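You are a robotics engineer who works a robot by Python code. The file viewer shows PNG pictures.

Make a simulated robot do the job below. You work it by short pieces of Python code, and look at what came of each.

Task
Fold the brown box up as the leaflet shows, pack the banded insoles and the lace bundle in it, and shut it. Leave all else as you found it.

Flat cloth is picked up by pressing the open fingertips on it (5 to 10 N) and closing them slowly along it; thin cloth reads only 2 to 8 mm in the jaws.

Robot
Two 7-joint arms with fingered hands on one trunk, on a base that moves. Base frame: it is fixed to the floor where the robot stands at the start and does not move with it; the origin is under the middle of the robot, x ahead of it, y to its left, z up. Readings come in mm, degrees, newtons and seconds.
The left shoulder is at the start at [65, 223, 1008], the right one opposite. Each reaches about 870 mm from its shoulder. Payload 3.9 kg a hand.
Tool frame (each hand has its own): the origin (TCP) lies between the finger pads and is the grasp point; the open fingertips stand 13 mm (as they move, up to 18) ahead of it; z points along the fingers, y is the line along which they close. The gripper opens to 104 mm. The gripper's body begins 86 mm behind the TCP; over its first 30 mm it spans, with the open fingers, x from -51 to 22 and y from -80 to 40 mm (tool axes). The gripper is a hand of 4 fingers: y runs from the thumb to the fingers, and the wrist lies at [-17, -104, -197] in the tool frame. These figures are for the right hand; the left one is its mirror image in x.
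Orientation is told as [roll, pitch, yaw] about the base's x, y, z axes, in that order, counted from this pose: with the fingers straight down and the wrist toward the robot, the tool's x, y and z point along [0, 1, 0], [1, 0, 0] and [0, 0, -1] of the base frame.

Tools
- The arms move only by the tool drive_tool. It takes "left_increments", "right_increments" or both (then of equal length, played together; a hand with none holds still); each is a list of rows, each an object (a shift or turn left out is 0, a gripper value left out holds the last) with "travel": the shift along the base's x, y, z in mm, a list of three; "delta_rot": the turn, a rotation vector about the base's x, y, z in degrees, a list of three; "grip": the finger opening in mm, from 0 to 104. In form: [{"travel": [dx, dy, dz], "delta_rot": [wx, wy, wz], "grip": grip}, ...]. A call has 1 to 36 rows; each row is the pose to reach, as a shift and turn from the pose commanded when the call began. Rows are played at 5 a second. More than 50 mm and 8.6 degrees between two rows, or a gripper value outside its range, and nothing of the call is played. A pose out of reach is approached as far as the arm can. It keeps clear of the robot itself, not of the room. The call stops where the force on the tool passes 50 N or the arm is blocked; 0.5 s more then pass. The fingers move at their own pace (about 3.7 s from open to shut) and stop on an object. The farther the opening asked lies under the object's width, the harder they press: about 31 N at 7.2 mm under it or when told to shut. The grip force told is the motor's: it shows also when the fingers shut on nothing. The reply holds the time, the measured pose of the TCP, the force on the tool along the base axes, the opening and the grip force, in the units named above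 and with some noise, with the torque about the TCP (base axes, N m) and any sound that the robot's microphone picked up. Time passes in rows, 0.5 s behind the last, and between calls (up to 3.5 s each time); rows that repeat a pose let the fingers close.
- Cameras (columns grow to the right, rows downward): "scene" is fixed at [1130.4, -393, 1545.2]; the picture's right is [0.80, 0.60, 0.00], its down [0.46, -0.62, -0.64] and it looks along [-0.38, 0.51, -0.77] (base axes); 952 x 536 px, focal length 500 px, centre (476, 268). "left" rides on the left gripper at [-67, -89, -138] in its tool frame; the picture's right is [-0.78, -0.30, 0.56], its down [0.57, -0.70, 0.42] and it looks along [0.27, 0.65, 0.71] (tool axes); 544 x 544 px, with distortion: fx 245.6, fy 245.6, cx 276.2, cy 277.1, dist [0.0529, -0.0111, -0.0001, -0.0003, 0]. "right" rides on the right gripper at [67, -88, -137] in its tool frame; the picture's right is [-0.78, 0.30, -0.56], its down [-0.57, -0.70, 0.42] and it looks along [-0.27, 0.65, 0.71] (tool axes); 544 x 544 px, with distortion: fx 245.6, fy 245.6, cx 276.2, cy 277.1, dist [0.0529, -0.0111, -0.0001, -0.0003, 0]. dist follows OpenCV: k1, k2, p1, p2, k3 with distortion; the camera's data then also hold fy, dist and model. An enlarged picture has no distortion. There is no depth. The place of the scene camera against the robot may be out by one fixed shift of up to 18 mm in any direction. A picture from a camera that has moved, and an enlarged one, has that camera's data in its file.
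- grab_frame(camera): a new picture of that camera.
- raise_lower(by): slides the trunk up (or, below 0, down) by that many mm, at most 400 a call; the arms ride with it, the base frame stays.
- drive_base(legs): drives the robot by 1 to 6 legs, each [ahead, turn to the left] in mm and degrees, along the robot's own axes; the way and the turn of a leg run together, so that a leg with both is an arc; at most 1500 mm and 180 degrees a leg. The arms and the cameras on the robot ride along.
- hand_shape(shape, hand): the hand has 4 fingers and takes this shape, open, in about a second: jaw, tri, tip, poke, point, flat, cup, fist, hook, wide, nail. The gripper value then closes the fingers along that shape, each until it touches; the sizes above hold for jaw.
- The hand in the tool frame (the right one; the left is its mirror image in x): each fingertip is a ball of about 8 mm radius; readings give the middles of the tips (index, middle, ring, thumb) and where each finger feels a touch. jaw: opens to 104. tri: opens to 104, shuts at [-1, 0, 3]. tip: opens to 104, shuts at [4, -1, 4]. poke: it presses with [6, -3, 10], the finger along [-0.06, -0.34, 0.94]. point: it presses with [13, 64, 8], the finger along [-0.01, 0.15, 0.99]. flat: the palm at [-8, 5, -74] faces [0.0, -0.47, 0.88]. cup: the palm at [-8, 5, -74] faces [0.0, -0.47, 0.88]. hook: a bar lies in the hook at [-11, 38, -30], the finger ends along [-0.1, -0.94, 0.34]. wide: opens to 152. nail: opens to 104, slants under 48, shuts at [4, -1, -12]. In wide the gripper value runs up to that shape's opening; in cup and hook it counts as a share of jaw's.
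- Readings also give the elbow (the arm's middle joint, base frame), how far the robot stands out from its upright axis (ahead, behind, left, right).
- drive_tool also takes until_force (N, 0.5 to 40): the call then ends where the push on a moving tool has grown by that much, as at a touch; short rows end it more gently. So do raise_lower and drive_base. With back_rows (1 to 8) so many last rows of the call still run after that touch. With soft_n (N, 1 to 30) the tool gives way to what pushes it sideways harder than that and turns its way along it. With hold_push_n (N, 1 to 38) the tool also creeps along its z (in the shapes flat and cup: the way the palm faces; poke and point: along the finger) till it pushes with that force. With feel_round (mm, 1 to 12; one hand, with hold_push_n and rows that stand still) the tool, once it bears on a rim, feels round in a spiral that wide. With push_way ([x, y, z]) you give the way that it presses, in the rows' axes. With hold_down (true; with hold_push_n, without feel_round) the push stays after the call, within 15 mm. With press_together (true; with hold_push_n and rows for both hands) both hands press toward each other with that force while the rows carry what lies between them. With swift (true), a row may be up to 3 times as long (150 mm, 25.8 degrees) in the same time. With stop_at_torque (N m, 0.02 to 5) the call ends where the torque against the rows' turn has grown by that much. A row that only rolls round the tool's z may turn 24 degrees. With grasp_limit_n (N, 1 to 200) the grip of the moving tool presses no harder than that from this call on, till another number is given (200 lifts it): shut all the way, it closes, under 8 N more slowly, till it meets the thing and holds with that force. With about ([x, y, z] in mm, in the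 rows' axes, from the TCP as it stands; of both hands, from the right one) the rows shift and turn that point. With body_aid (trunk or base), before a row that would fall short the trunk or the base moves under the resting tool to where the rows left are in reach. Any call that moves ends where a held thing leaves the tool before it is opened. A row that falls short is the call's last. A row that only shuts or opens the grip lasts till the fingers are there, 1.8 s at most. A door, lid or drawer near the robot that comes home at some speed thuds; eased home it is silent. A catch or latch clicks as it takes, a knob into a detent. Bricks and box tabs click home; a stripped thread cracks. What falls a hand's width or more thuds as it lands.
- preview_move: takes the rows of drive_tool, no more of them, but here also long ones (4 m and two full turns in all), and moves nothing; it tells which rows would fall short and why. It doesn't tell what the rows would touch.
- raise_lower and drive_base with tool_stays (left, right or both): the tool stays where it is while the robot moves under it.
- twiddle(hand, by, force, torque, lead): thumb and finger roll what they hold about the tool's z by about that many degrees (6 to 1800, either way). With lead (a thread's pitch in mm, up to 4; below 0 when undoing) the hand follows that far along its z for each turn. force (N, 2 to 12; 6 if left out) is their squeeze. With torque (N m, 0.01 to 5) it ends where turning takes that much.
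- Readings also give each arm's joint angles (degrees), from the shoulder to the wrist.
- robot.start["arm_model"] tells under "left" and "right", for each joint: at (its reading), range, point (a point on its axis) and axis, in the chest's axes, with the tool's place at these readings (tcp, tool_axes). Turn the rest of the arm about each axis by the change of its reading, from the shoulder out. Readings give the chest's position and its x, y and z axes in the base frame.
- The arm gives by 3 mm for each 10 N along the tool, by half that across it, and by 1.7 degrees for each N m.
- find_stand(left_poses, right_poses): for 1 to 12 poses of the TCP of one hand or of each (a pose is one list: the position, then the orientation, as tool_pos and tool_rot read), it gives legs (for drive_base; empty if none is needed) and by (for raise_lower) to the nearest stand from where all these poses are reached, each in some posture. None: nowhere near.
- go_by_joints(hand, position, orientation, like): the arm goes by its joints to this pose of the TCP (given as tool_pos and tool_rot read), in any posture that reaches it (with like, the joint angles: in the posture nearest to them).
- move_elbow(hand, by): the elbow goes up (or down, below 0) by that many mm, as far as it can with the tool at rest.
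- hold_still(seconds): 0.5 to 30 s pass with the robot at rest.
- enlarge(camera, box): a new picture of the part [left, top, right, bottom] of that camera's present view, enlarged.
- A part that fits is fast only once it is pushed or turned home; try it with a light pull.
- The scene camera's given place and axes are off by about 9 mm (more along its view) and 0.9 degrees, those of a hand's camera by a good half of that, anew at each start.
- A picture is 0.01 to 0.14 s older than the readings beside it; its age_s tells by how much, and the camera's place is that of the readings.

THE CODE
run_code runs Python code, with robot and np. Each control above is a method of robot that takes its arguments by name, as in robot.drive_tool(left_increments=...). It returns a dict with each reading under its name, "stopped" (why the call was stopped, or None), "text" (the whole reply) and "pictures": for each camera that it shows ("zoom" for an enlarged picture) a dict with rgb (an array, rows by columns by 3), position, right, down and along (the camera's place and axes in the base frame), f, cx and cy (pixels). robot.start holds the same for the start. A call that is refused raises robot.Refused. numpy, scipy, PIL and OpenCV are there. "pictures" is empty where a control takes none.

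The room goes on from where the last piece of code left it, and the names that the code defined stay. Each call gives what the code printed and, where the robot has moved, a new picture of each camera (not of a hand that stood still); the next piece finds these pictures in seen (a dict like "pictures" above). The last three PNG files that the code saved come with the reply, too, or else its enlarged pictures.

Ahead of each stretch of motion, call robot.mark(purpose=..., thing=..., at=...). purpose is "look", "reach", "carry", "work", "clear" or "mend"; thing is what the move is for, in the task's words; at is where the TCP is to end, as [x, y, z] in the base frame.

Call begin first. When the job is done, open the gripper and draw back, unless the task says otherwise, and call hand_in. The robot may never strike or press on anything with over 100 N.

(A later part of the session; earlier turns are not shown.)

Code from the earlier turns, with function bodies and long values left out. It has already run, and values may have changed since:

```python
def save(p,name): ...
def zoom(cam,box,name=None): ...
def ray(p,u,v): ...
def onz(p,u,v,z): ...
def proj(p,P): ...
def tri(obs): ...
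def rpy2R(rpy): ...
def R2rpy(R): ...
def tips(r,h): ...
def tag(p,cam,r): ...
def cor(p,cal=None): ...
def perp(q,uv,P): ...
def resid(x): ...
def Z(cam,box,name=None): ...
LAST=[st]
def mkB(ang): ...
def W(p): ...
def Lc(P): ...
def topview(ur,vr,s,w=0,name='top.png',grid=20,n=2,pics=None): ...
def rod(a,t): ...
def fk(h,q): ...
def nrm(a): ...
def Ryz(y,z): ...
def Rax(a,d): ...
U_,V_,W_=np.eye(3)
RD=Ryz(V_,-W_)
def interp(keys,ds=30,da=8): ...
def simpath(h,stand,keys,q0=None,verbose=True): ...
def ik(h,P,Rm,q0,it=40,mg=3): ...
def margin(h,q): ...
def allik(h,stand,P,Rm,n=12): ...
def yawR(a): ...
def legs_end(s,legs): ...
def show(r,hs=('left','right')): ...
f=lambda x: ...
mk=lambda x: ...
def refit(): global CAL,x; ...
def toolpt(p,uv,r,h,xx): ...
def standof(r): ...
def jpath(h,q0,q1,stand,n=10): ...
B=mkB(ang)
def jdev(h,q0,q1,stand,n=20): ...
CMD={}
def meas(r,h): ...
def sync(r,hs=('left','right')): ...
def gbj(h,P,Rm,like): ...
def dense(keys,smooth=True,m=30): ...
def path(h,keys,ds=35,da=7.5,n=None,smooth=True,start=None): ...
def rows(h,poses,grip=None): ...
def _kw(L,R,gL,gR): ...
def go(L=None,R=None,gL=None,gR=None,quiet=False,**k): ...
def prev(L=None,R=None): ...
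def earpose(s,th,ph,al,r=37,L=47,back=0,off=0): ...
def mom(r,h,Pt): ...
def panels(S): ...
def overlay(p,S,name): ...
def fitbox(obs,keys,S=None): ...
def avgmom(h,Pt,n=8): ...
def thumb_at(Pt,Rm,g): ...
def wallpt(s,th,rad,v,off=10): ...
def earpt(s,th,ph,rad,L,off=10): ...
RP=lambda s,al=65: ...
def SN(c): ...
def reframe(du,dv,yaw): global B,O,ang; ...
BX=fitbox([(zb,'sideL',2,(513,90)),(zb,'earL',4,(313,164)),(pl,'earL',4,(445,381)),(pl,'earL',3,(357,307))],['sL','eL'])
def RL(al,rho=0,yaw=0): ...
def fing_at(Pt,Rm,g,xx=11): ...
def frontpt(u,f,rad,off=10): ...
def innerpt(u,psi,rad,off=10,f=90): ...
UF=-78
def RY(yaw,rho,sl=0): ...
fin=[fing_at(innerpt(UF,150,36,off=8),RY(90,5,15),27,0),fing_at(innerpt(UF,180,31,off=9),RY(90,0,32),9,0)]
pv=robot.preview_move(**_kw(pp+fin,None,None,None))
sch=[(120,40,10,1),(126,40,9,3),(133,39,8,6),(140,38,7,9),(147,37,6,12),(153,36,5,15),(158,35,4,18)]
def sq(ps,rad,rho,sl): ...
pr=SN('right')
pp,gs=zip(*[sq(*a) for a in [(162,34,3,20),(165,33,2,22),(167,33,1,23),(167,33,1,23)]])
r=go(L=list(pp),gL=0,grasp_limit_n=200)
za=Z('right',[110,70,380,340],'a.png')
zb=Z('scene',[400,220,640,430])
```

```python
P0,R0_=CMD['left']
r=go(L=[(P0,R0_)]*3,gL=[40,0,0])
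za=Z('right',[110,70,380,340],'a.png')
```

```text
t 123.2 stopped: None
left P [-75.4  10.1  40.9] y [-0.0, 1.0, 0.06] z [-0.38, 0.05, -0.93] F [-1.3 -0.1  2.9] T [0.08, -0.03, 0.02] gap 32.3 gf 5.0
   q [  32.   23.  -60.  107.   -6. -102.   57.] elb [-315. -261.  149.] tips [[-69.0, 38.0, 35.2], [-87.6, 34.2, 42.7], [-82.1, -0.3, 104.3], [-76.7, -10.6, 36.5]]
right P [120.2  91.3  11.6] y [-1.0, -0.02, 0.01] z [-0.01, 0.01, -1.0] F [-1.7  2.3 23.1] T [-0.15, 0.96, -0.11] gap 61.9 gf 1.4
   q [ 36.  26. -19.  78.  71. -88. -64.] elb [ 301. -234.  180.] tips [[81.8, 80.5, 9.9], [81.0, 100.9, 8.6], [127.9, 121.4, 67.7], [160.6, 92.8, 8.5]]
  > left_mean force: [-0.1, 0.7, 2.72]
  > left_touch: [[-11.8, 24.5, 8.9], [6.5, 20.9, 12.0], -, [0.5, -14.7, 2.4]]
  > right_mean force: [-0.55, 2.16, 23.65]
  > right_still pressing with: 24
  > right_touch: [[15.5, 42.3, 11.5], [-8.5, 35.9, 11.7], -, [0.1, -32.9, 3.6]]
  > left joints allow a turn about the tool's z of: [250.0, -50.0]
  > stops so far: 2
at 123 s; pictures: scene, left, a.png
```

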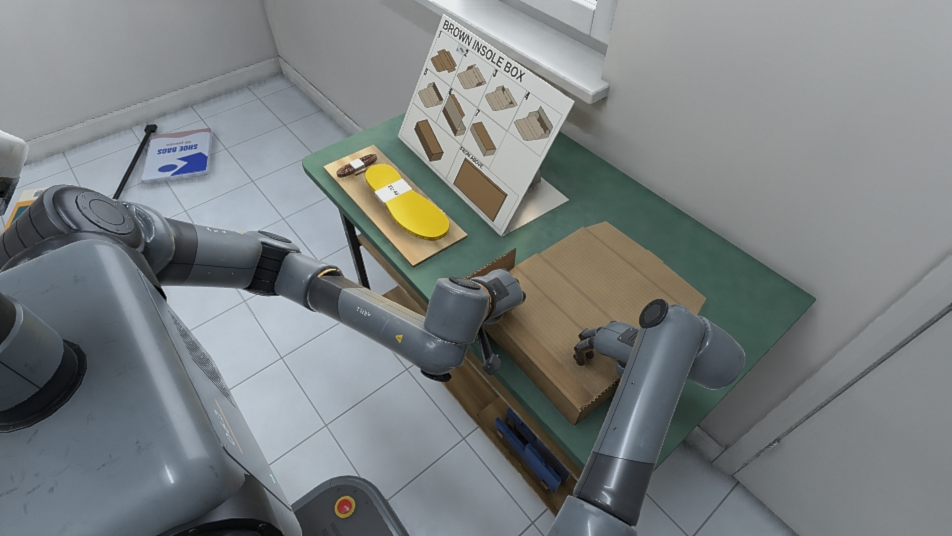

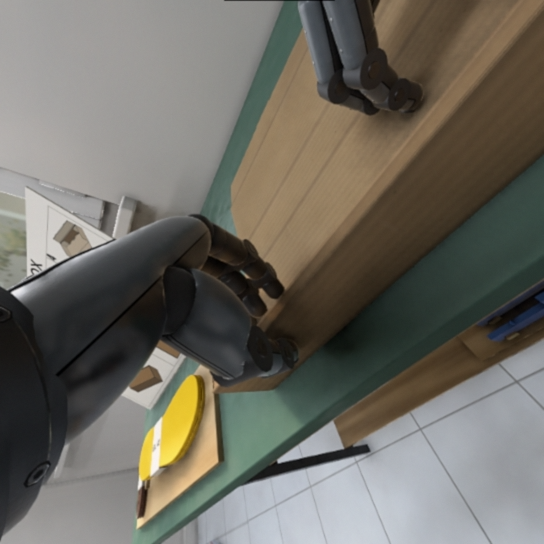

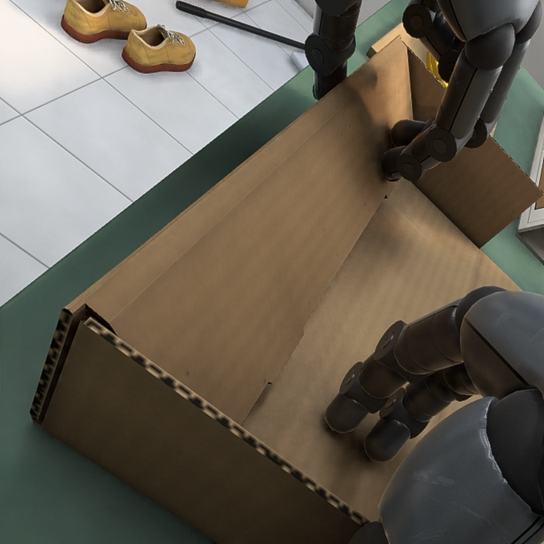

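```python
sync(r,('left',))
pp=[fing_at(innerpt(-69,ps,rad,off=of),RY(90,rho,sl),44,-11) for ps,rad,of,rho,sl in[(138,40,9,3,23),(141,40,9,2,23),(146,40,8,1,24),(152,40,8,0,24),(158,40,7,0,25),(163,40,7,0,25),(166,40,7,0,25)]]
print([np.round(p[0],1).tolist() for p in pp])
r=go(L=pp,gL=44)
BX.update(f=87,f1=82,f2=82)
za=Z('right',[110,70,380,340],'a.png')
zb=Z('scene',[400,220,640,430]);overlay(zb,BX,'c.png')
```

```text
[[-77.6, 7.0, 42.4], [-77.6, 5.9, 41.1], [-77.4, 2.9, 38.2], [-77.4, -0.0, 35.6], [-77.3, -4.3, 32.6], [-77.3, -7.4, 30.6], [-77.3, -9.3, 29.5]]
t 125.1 stopped: None
left P [-78.5 -10.4  26.8] y [0.0, 1.0, -0.01] z [-0.42, -0.01, -0.91] F [1.1 6.4 5.8] T [0.17, 0.03, -0.03] gap 45.1 gf 0.0
   q [  31.   22.  -61.  107.   -5. -105.   55.] elb [-311. -268.  146.] tips [[-70.9, 24.1, 17.8], [-89.4, 20.5, 28.1], [-82.1, -16.5, 91.0], [-80.2, -39.0, 24.5]]
right P [120.2  91.3  11.5] y [-1.0, -0.02, 0.01] z [-0.01, 0.01, -1.0] F [-0.6  0.7 24.1] T [-0.15, 1.0, -0.08] gap 61.9 gf 0.6
   q [ 36.  26. -19.  78.  71. -88. -64.] elb [ 301. -234.  180.] tips [[81.8, 80.5, 9.9], [81.0, 100.9, 8.6], [128.0, 121.5, 67.5], [160.6, 92.9, 8.4]]
  > left_touch: [[-10.9, 29.2, 5.5], [10.6, 25.5, 6.0], -, -]
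  > right_still pressing with: 24
  > right_touch: [[14.9, 41.2, 12.2], [-7.6, 37.9, 12.1], -, [0.4, -32.6, 2.8]]
  > left joints allow a turn about the tool's z of: [250.0, -40.0]
  > stops so far: 2
at 125 s; pictures: scene, left, a.png, c.png
```

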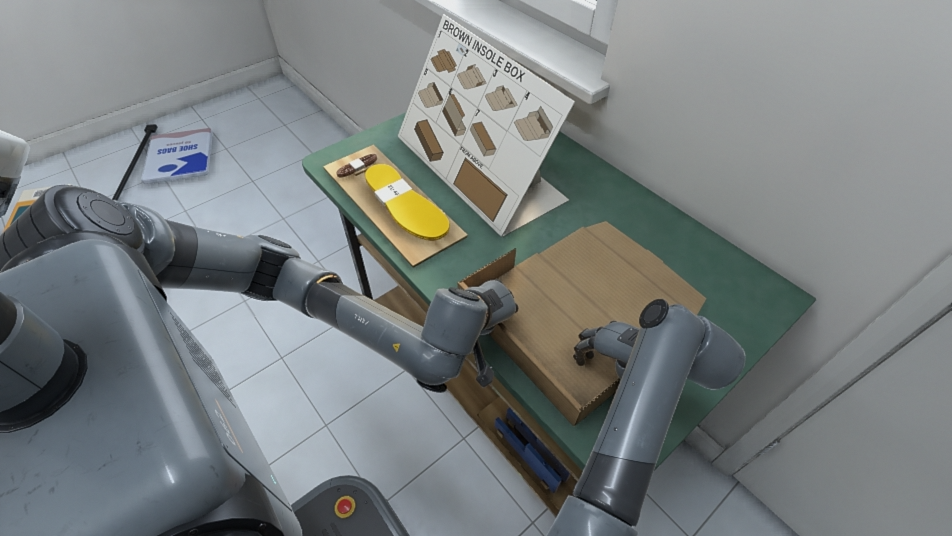

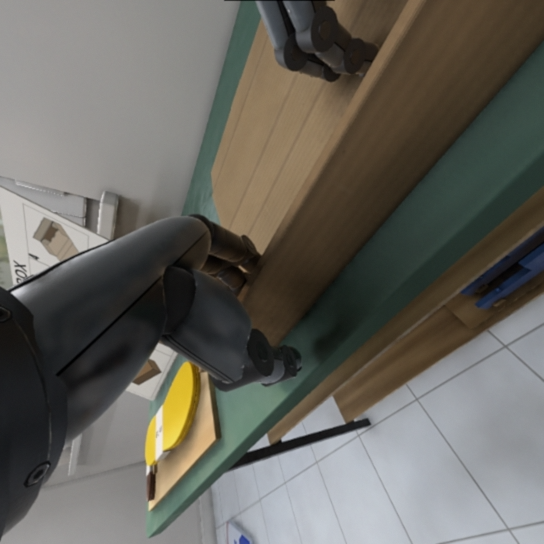

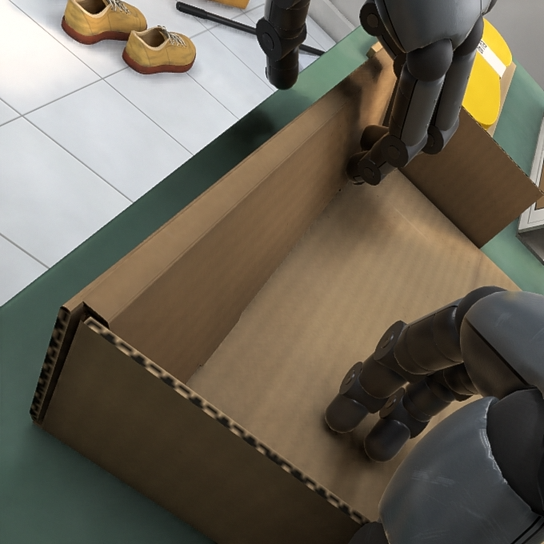

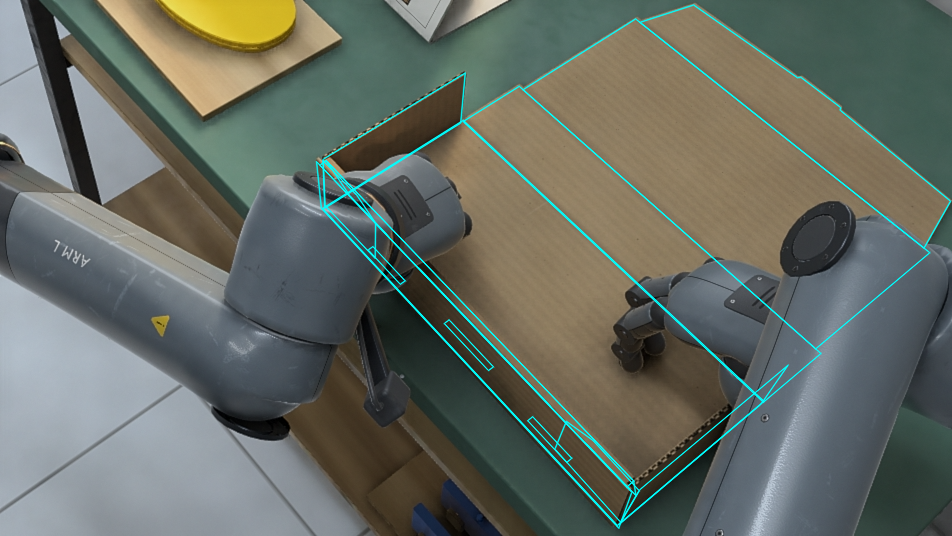

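```python
P0,R0_=CMD['left']
vs=[-8.2,-7.7,-7.2,-6.2,-4.7,-2.7,-0.2,1.5,1.5];gs=[39,34,29,24,19,14,9,0,0]
r=go(L=[(np.array([P0[0],v+0.5,P0[2]]),R0_) for v in vs],gL=gs)
BX.update(f=90,f1=90,f2=90)
za=Z('right',[110,70,380,340],'a.png')
zb=Z('scene',[400,220,640,430],'c.png')
```

```text
t 127.2 stopped: None
left P [-76.4  -3.3  26.2] y [0.0, 1.0, -0.02] z [-0.42, -0.01, -0.91] F [ 2.5 -7.1  7.9] T [0.19, 0.02, 0.0] gap 22.9 gf 30.9
   q [  32.   22.  -61.  105.   -4. -104.   55.] elb [-308. -264.  147.] tips [[-70.0, 19.2, 18.8], [-87.9, 16.9, 27.5], [-77.1, -7.5, 96.5], [-75.7, -14.4, 25.1]]
right P [119.8  91.2  11.8] y [-1.0, -0.02, 0.01] z [-0.01, 0.01, -1.0] F [-1.1  0.4 22.7] T [-0.12, 1.0, 0.0] gap 61.9 gf 0.6
   q [ 36.  26. -20.  78.  71. -88. -64.] elb [ 300. -231.  179.] tips [[81.4, 80.3, 10.2], [80.5, 100.7, 8.8], [127.3, 121.5, 67.8], [160.1, 92.8, 8.7]]
  > left_touch: [[-10.1, 18.0, 4.5], [7.6, 16.9, 9.2], -, [-1.6, -5.0, 1.1]]
  > right_still pressing with: 24
  > right_touch: [[15.2, 40.0, 11.5], [-8.0, 38.0, 12.1], -, [-1.4, -32.4, 2.9]]
  > left joints allow a turn about the tool's z of: [240.0, -40.0]
  > stops so far: 2
at 127 s; pictures: scene, left, a.png, c.png
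```

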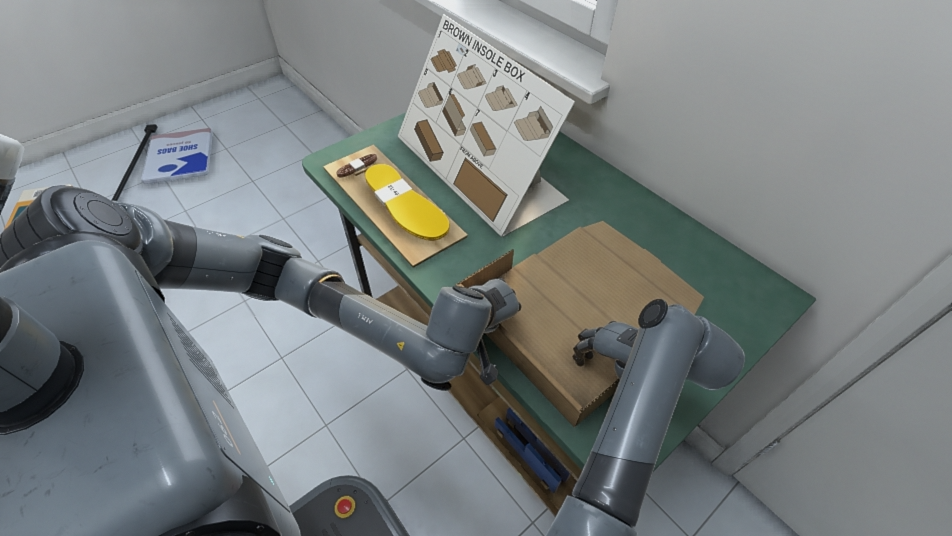

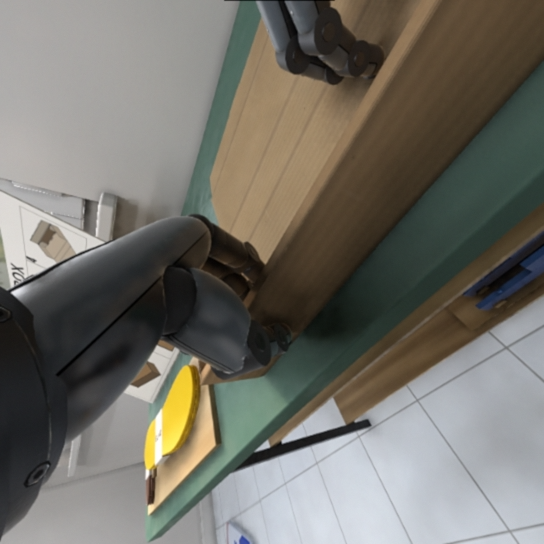

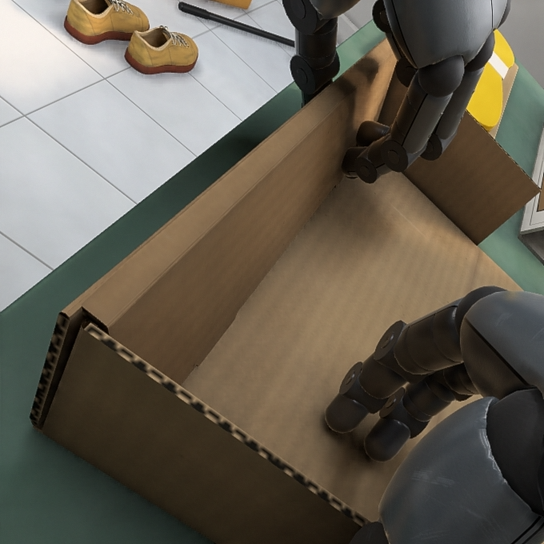

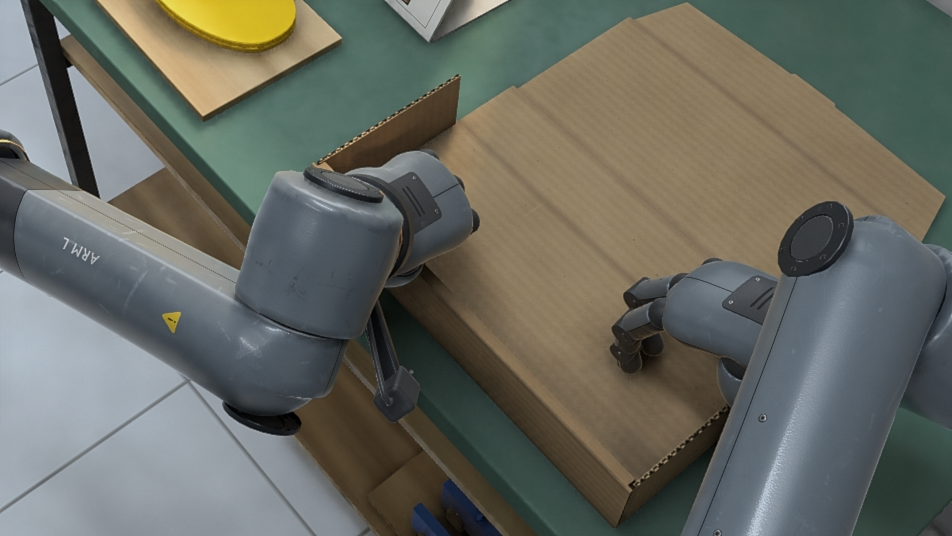

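```python
za=Z('right',[115,205,235,325],'a.png');za2=Z('right',[220,110,330,220],'b.png');zb=Z('scene',[550,365,650,435],'c.png')
```

```text
at 127 s; pictures: a.png, b.png, c.png
```

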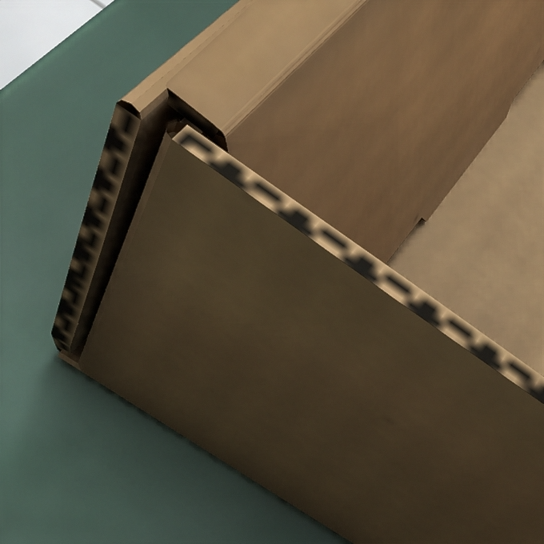

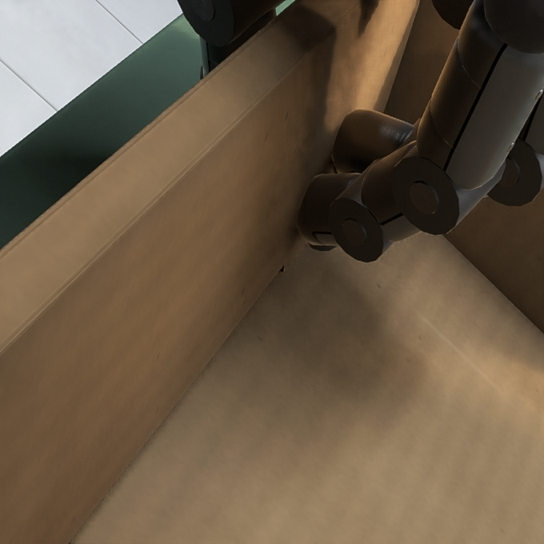

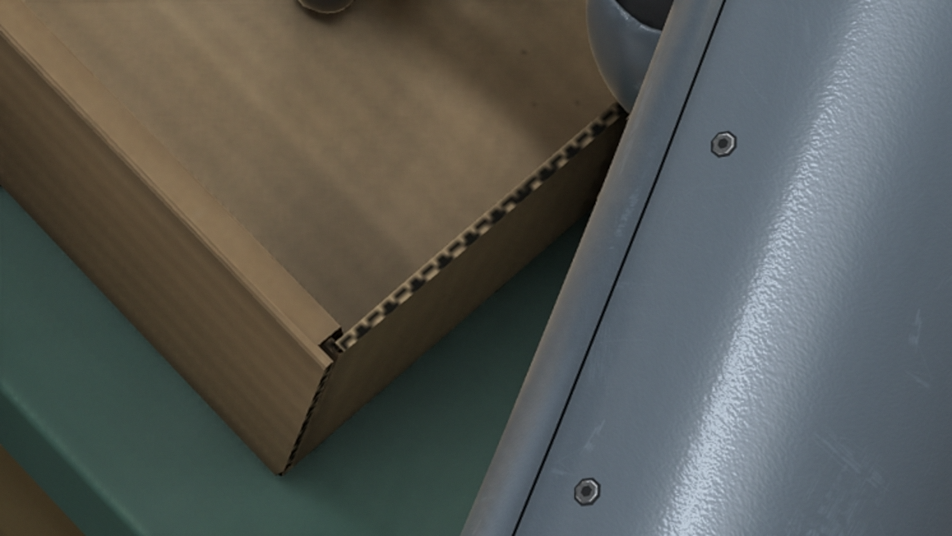

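```python
for p,uv,w in[(za,(424,223),0),(za,(390,259),0),(za,(57,350),0),(za,(79,362),0),(za,(340,540),-2),(za2,(283,274),0),(za2,(544,335),0),(za2,(445,235),0),(zb,(280,474),-2),(zb,(290,468),-2)]:
    print(uv,Lc(onz(cor(p),*uv,763+w)))
for o in[[(za,168,92),(zb,319,345)],[(za,226,137),(zb,339,328)],[(za,120,101),(zb,328,365)],[(za,178,134),(zb,340,347)]]:
    P,e=tri([(cor(p),u,v) for p,u,v in o]);print(Lc(P),e)
def onu(p,uv,u):
    o,d=ray(cor(p),*uv);o=Lc(o);d=d@B;return o+d*(u-o[0])/d[0]
for uv,u in[((168,92),149),((220,128),149),((228,146),149),((120,101),153),((138,112),153),((52,338),153),((172,136),153),((80,362),153)]: print(uv,onu(za,uv,u))
```

```text
(424, 223) [101.2  20.6   0. ]
(390, 259) [111.2  19.9   0. ]
(57, 350) [153.8  -5.7   0. ]
(79, 362) [153.5  -2.7   0. ]
(340, 540) [153.8  38.5  -2. ]
(283, 274) [-64.4  18.8   0. ]
(544, 335) [-143.    88.1    0. ]
(445, 235) [-144.5   47.2    0. ]
(280, 474) [151.8  -3.1  -2. ]
(290, 468) [152.2  -0.6  -2. ]
[149.9  -4.1  57.8] [1.238198169281103, 1.2381981692810013]
[149.5   2.1  56.5] [1.0883028899155196, 1.0883028899154832]
[154.2  -6.   58.4] [1.4068360831971118, 1.406836083197128]
[152.6  -0.9  57.1] [1.2751735936808397, 1.2751735936807038]
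(168, 92) [149.   -5.5  54.7]
(220, 128) [149.    0.2  54.9]
(228, 146) [149.    1.6  53.2]
(120, 101) [153.   -7.8  54.5]
(138, 112) [153.   -5.9  54.7]
(52, 338) [153.   -7.1   0.5]
(172, 136) [153.   -2.2  54.8]
(80, 362) [153.   -2.8  -1.1]
at 127 s; pictures: none, as the robot has not moved
```

```python
P0,R0_=CMD['left'];PS=(P0.copy(),R0_.copy())
c=P0+R0_@[0,3,3]
pp=[(c+Rax(U_,a)@(P0-c)+np.array([0,-4,1.5])*min(1,a/8),Rax(U_,a)@R0_) for a in (2,5,8,11,14,17,19,20)]
r=go(L=pp)
za=Z('right',[115,205,235,325],'a.png');za2=Z('right',[110,70,380,340],'b.png');zb=Z('scene',[400,220,640,430],'c.png')
```

```text
t 129.1 stopped: None
left P [-77.3  -5.6  24.2] y [0.01, 0.95, 0.31] z [-0.42, 0.29, -0.86] F [ 2.9 -1.9  2. ] T [-0.23, -0.0, -0.07] gap 22.8 gf 30.6
   q [ 29.  27. -71. 107. -24. -99.  68.] elb [-335. -280.  140.] tips [[-70.7, 18.0, 24.6], [-88.5, 15.0, 33.1], [-78.4, -32.7, 89.2], [-78.1, -12.1, 23.1]]
right P [119.7  91.3  11.7] y [-1.0, -0.03, 0.01] z [-0.01, 0.01, -1.0] F [-1.2  0.2 24. ] T [-0.15, 1.01, 0.05] gap 61.9 gf 0.1
   q [ 36.  26. -20.  78.  71. -88. -64.] elb [ 299. -231.  179.] tips [[81.4, 80.3, 10.1], [80.4, 100.7, 8.7], [127.3, 121.7, 67.6], [160.1, 93.0, 8.6]]
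  > left_touch: [[-8.5, 17.6, 4.0], [10.6, 16.7, 4.4], -, [-0.8, -2.6, 0.8]]
  > right_still pressing with: 24
  > right_touch: [[14.9, 41.0, 12.4], [-8.7, 38.0, 11.9], -, [-1.0, -32.9, 2.9]]
  > left joints allow a turn about the tool's z of: [280.0, -50.0]
  > stops so far: 2
at 129 s; pictures: scene, left, a.png, b.png, c.png
```

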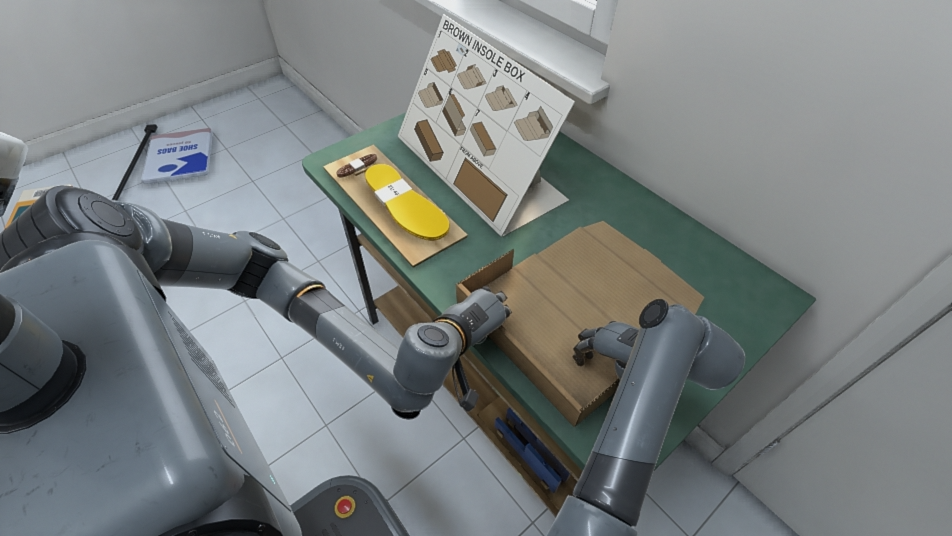

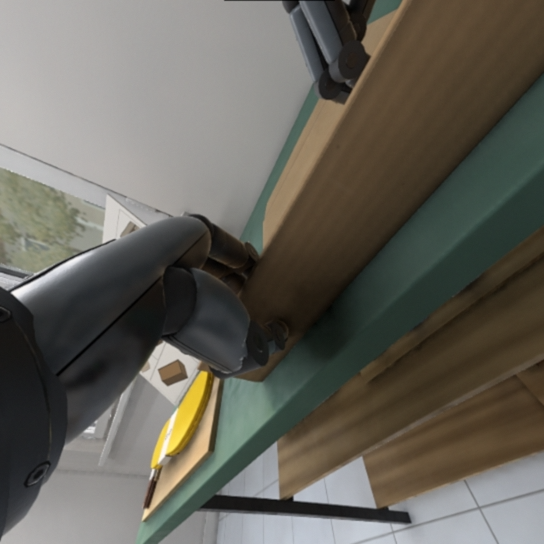

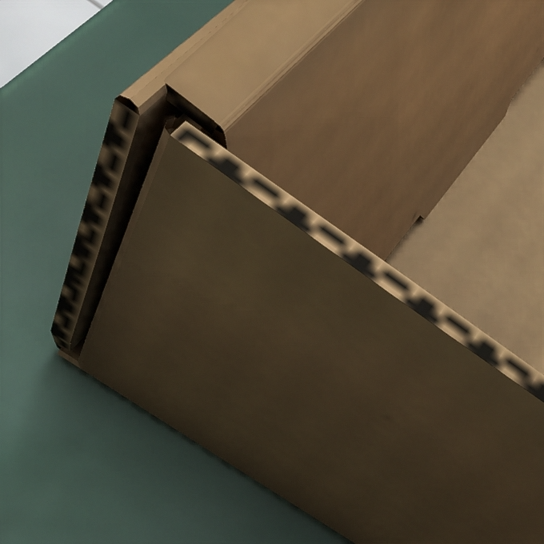

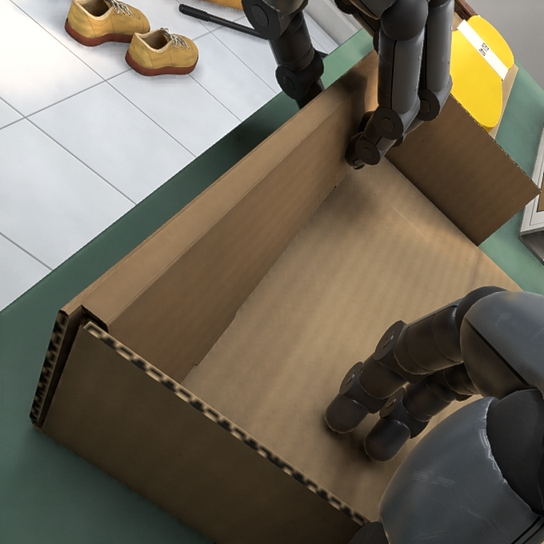

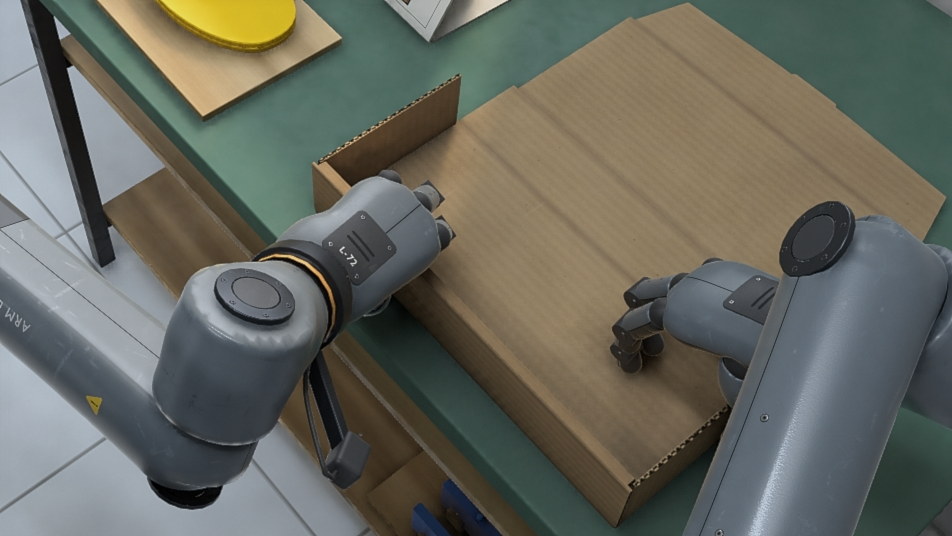

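```python
sync(r,('right',));P0,R0_=CMD['right']
RQ=Rax(V_,10)@RD;print(RQ[:,2])
kR=[(P0+[2,0,45],R0_),(P0+[0,-8,88],Rax(W_,-8)@R0_),((88,12,100),RQ)]
pp=path('right',kR,ds=30,da=7.5)
pv=robot.preview_move(**_kw(None,pp+[((88,7,15),RQ)],None,None));print(pv['text'])
if 'every row is in reach' in pv['text']:
    robot.mark(purpose='reach',thing='front wall of the brown box at its right tab',at=W([88,7,15]).tolist())
    r=go(R=pp,gR=72);sync(r,('right',))
zb=Z('scene',[400,220,640,430]);BX.update(f=87,f1=93,f2=72);overlay(zb,BX,'c.png');za=Z('right',[100,150,400,450]);overlay(za,BX,'a.png')
```

```text
[-0.2  0.  -1. ]
every row is in reach
right fingertips at the last pose, as now bent (base frame): [[1043.0, 4.0, 761.0], [1063.0, -2.0, 757.0], [1080.0, -52.0, 812.0], [1032.0, -76.0, 762.0]]
t 133.4 stopped: None
left P [-77.4  -5.   25. ] y [0.0, 0.95, 0.31] z [-0.42, 0.29, -0.86] F [-1.  -1.7  6.2] T [-0.17, 0.01, -0.12] gap 23.4 gf 31.0
   q [ 29.  27. -71. 107. -24. -99.  68.] elb [-335. -280.  140.] tips [[-70.9, 18.6, 25.4], [-88.1, 15.2, 33.4], [-78.2, -32.1, 90.0], [-76.5, -13.0, 23.5]]
right P [92.3  9.9 86.2] y [-0.01, 1.0, -0.03] z [-0.18, -0.04, -0.98] F [-1.  -0.8 -0.4] T [0.01, -0.03, 0.04] gap 70.6 gf 0.2
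   q [ 10.  16. -24. 124.   9. -90.  38.] elb [ 269. -359.   98.] tips [[80.8, 52.7, 83.9], [102.1, 53.9, 79.2], [132.7, 3.9, 135.5], [92.2, -35.1, 85.0]]
  > left_touch: [[-9.1, 18.3, 4.5], [10.9, 16.4, 4.4], -, [-0.9, -2.6, 0.7]]
  > right joints allow a turn about the tool's z of: [40.0, -240.0]
  > stops so far: 2
at 133 s; pictures: scene, right, c.png, a.png
```

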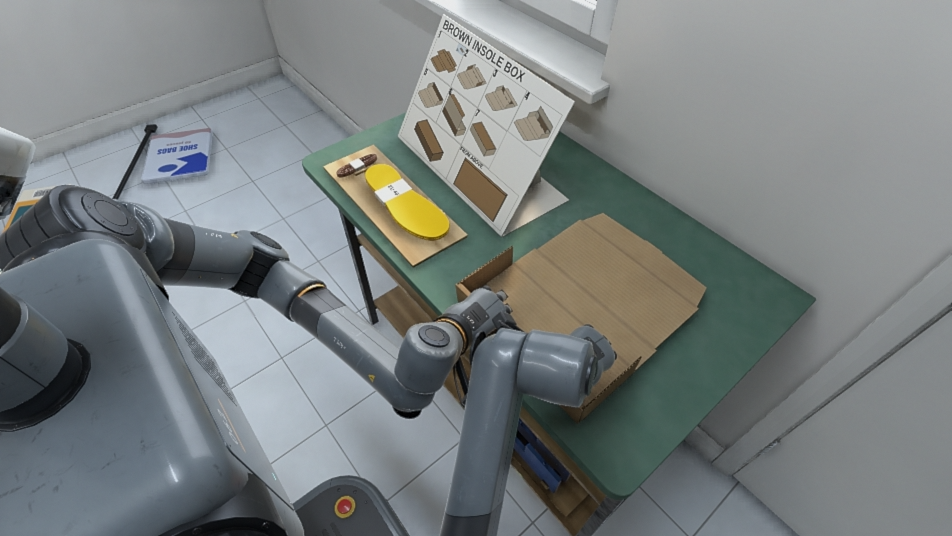

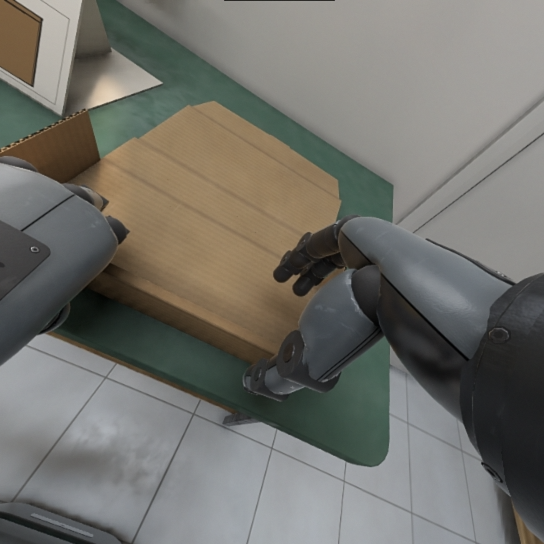

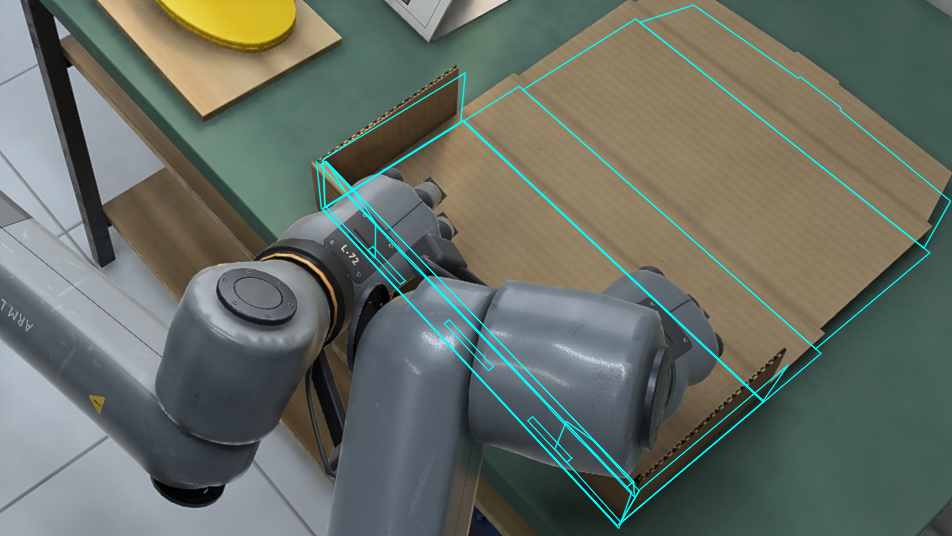

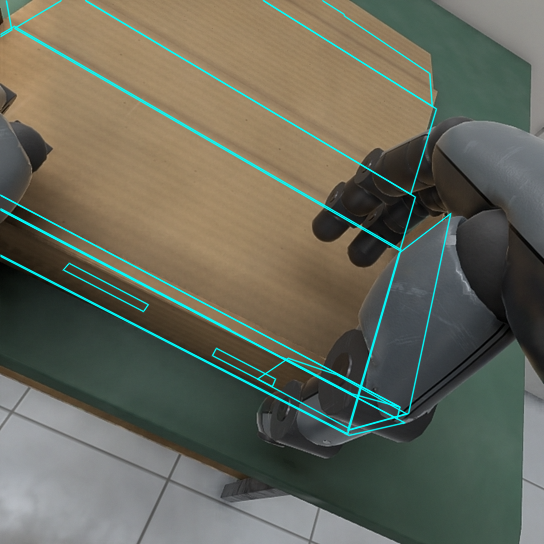

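```python
T=fitbox([(zb,'sideL',2,(457,66)),(zb,'sideR',2,(784,349)),(zb,'back',3,(515,73)),(zb,'back',2,(823,329)),(zb,'lid',2,(928,229)),(zb,'front',1,(617,523)),(zb,'sideL',1,(318,163)),(zb,'sideR',1,(636,485))],['du','dv','yaw','tilt','sL','sR'])
reframe(T['du'],T['dv'],T['yaw']);BX.update(sL=T['sL'],sR=T['sR'])
r=robot.hand_shape(shape='jaw',hand='right');LAST[0]=r
P0,R0_=CMD['left'];c=P0+R0_@[0,3,3]
pL=path('left',[(c+Rax(U_,-10)@(P0-c),Rax(U_,-10)@R0_)],n=6)
pR=path('right',[((86,8,45),RQ),((86,8,15),RQ)],n=11)
pv=robot.preview_move(**_kw(pL,pR,None,None));print(pv['text'])
r=go(L=pL,R=pR,gR=44)
za=Z('right',[100,150,400,450]);overlay(za,BX,'a.png');zl_=Z('left',[270,0,544,274],'b.png')
```

```text
{'du': -3.1, 'dv': 1.2, 'yaw': 1.1, 'tilt': 3.4, 'sL': 92.1, 'sR': 87.6} res [ 0.9  0.8 -0.3  2.1 -2.5 -0.6 -2.1  5.4  2.7 -2.7  2.5 -3.3 -1.2 -0.5 -0.3 -1.3]
every row is in reach
left fingertips at the last pose, as now bent (base frame): [[889.0, 20.0, 783.0], [871.0, 23.0, 792.0], [872.0, -16.0, 856.0], [876.0, -9.0, 787.0]]
right fingertips at the last pose, as now bent (base frame): [[1038.0, 31.0, 776.0], [1060.0, 27.0, 771.0], [1081.0, 15.0, 770.0], [1021.0, -85.0, 776.0]]
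t 137.1 stopped: None
left P [-75.3  -3.2  25.5] y [0.02, 0.99, 0.15] z [-0.41, 0.15, -0.9] F [-1.   0.8  6.2] T [-0.0, -0.06, -0.12] gap 23.8 gf 30.4
   q [  30.   25.  -66.  108.  -14. -101.   61.] elb [-324. -273.  143.] tips [[-67.9, 20.3, 23.1], [-85.8, 17.6, 31.1], [-76.9, -19.2, 94.1], [-74.2, -12.0, 23.3]]
right P [86.4  8.  15.7] y [0.0, 1.0, 0.0] z [-0.17, 0.0, -0.99] F [-0.1  0.2  1.7] T [0.05, -0.03, 0.01] gap 44.2 gf 0.0
   q [  4.  16. -29. 118.   3. -77.  38.] elb [ 269. -396.   90.] tips [[77.2, 38.2, 13.4], [97.2, 36.8, 10.2], [117.9, 38.5, 10.4], [83.9, -23.1, 12.9]]
  > left_touch: [[-9.6, 18.0, 4.3], [10.9, 16.2, 2.8], -, [-2.2, -3.3, 1.4]]
  > right_touch: [-, [-17.2, 27.6, 13.5], -, -]
  > left joints allow a turn about the tool's z of: [210.0, -10.0]
  > right joints allow a turn about the tool's z of: [10.0, -230.0]
  > stops so far: 2
at 137 s; pictures: scene, right, left, a.png, b.png
```

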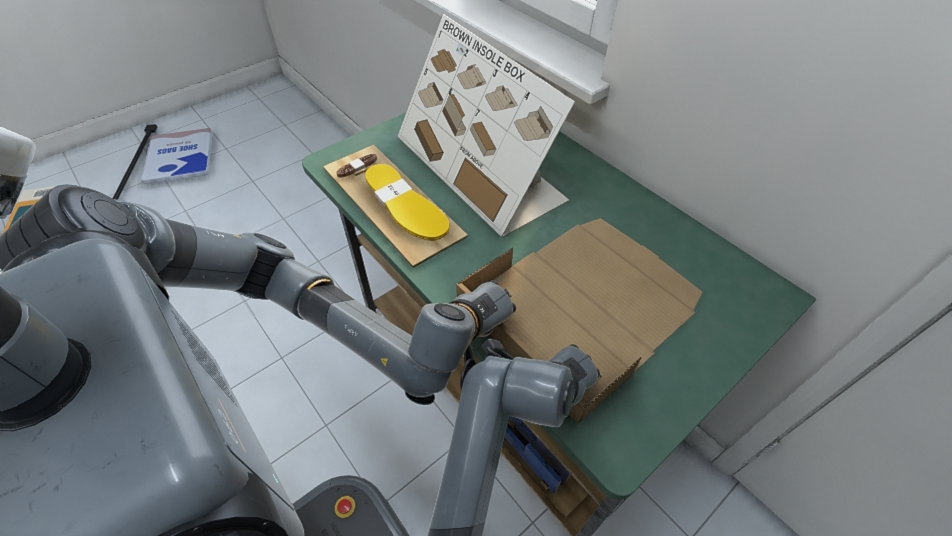

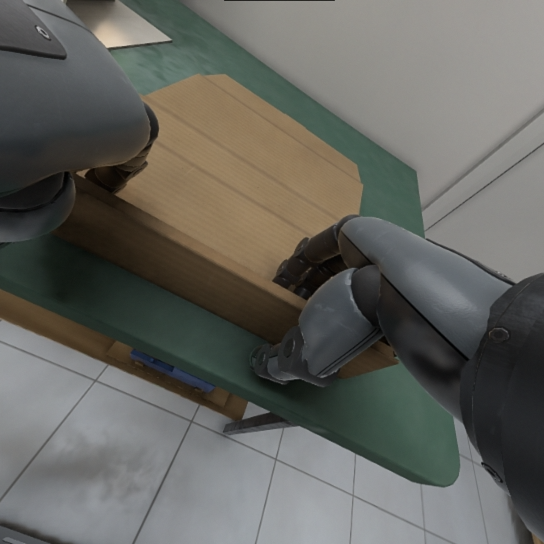

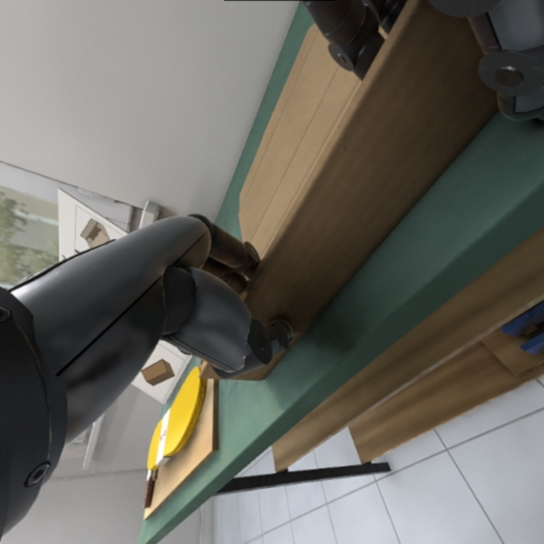

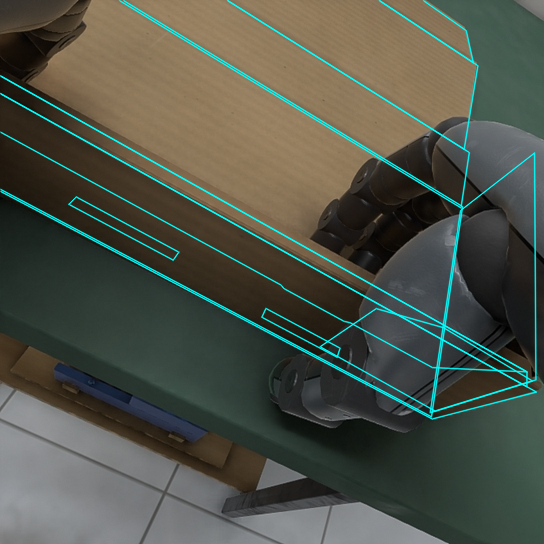

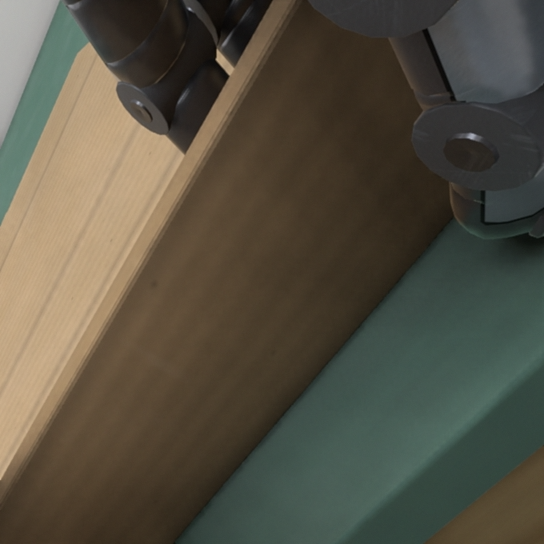

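```python
robot.mark(purpose='work',thing='press the inner wall of the brown box out against the ears',at=W([86,3,16]).tolist())
r=go(R=[((86,8,16),RQ)]*3+[((86,7,16),RQ),((86,6,16),RQ),((86,5,16),RQ)],gR=0,grasp_limit_n=200)
zb=Z('scene',[540,340,680,440],'c.png');zl_=Z('left',[270,0,544,274],'b.png')
```

```text
t 139.5 stopped: None
left P [-74.1  -3.6  25.1] y [0.02, 0.99, 0.15] z [-0.41, 0.14, -0.9] F [ 0.8 -1.8  7.2] T [-0.03, -0.01, -0.16] gap 16.1 gf 30.7
   q [  30.   24.  -66.  108.  -14. -101.   61.] elb [-326. -270.  141.] tips [[-67.0, 11.9, 22.0], [-84.1, 12.3, 30.0], [-75.6, -19.2, 93.8], [-72.5, -7.4, 23.8]]
right P [86.8  4.5 16.1] y [0.0, 1.0, 0.0] z [-0.17, 0.0, -0.99] F [ 0.1  1.2 -1.6] T [0.05, -0.02, 0.03] gap 11.5 gf 31.0
   q [  3.  17. -29. 118.   3. -77.  38.] elb [ 269. -400.   92.] tips [[78.1, 15.6, 14.6], [96.9, 16.4, 12.2], [117.9, 17.6, 11.0], [86.5, -3.4, 17.0]]
  > left_touch: [[-7.6, 9.4, 1.2], [10.9, 11.2, 1.1], -, [-3.0, 0.9, 0.7]]
  > right_touch: [[8.0, 5.5, 3.3], [-10.8, 6.9, 3.2], [-30.4, 7.3, -0.7], [0.3, -2.8, -0.1]]
  > right joints allow a turn about the tool's z of: [10.0, -240.0]
  > stops so far: 2
at 140 s; pictures: scene, right, left, c.png, b.png
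```

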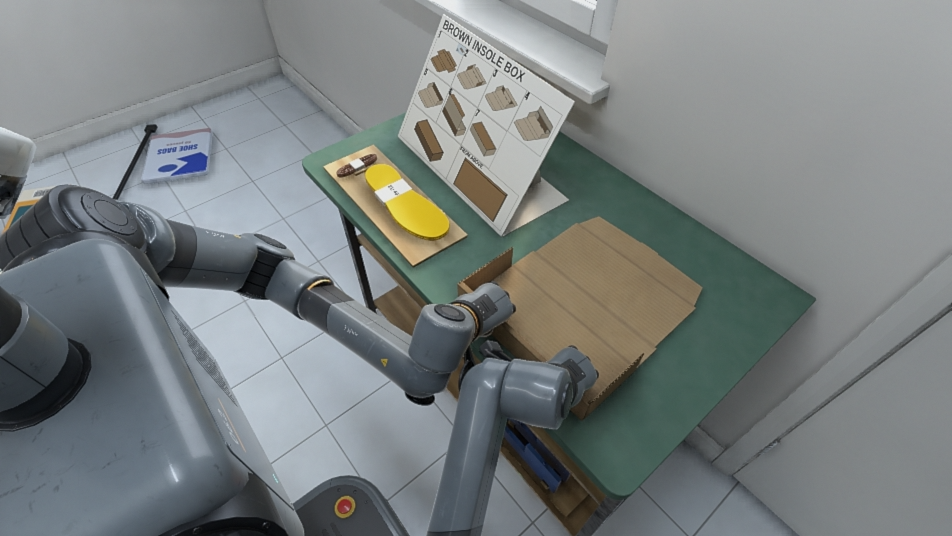

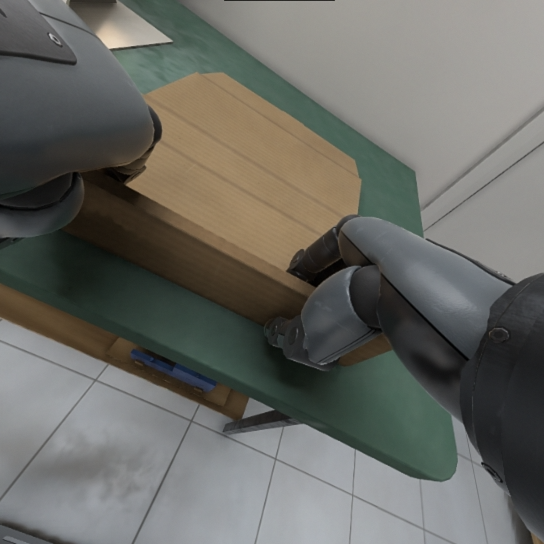

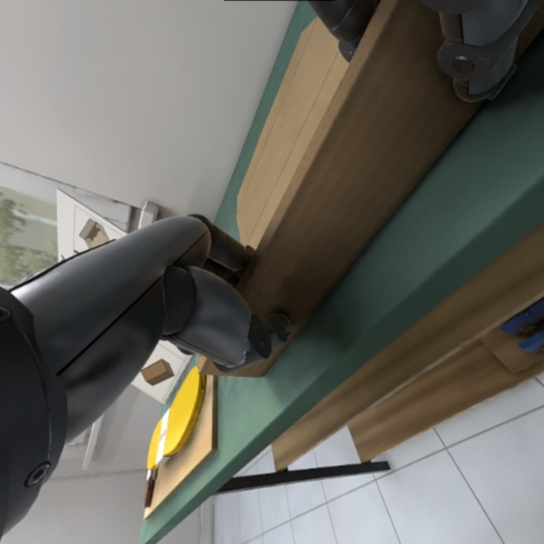

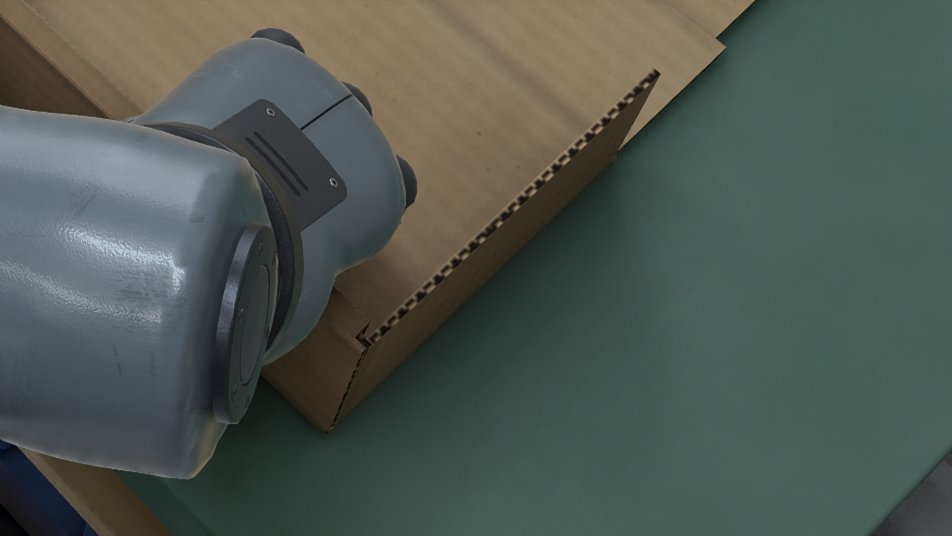

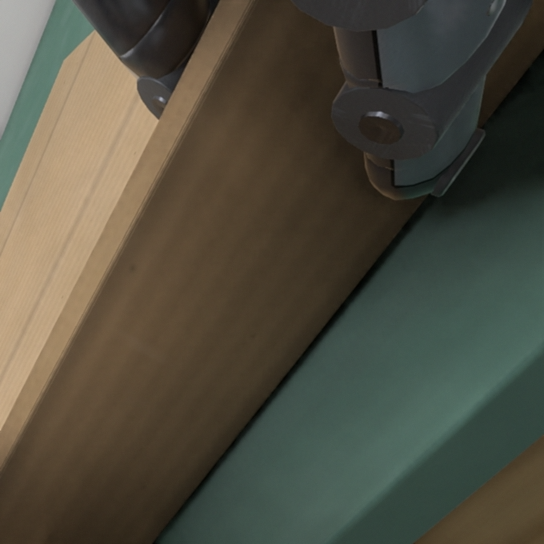

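```python
robot.mark(purpose='work',thing='press the inner wall of the brown box down into its slots',at=W([86,4,10]).tolist())
def piv(h,a,d=(0,0,0),pt=(0,2,3)):
    P0,R0_=CMD[h];c=P0+R0_@np.array(pt,float);return (c+Rax(U_,a)@(P0-c)+np.array(d,float),Rax(U_,a)@R0_)
r=go(L=path('left',[piv('left',-10,(0,0,-4))],n=5),R=path('right',[piv('right',-7,(0,0,-6))],n=5))
print([k for k in r.keys() if 'sound' in k or 'hear' in k])
zb=Z('scene',[540,340,680,440],'c.png');zl_=Z('left',[270,0,544,274],'b.png')
```

```text
t 140.9 stopped: None
left P [-74.2  -2.9  25.3] y [0.02, 1.0, -0.02] z [-0.41, -0.01, -0.91] F [-0.8 -2.4 12.9] T [0.08, 0.0, -0.07] gap 15.5 gf 30.9
   q [  31.   22.  -60.  106.   -5. -104.   55.] elb [-314. -260.  144.] tips [[-67.1, 11.9, 19.7], [-84.5, 11.2, 29.1], [-75.9, -7.0, 95.6], [-72.6, -7.0, 25.2]]
right P [85.8  3.4 14. ] y [-0.0, 0.99, -0.11] z [-0.17, -0.11, -0.98] F [2.6 1.2 3.7] T [0.17, -0.15, 0.07] gap 10.4 gf 31.0
   q [  8.  16. -27. 115.   8. -84.  37.] elb [ 264. -377.   93.] tips [[77.3, 13.5, 12.4], [96.0, 13.3, 8.0], [116.8, 15.9, 7.4], [87.2, -5.2, 13.7]]
  > left_touch: [[-8.7, 9.9, 1.4], [10.9, 9.3, 1.3], -, [-2.4, 0.1, 0.1]]
  > right_touch: [[6.7, 5.5, 2.4], [-11.5, 7.0, 4.1], [-33.0, 9.3, 4.0], [0.1, -4.1, 0.0]]
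  > left joints allow a turn about the tool's z of: [210.0, 0.0]
  > right joints allow a turn about the tool's z of: [0.0, -230.0]
  > stops so far: 2
[]
at 141 s; pictures: scene, right, left, c.png, b.png
```

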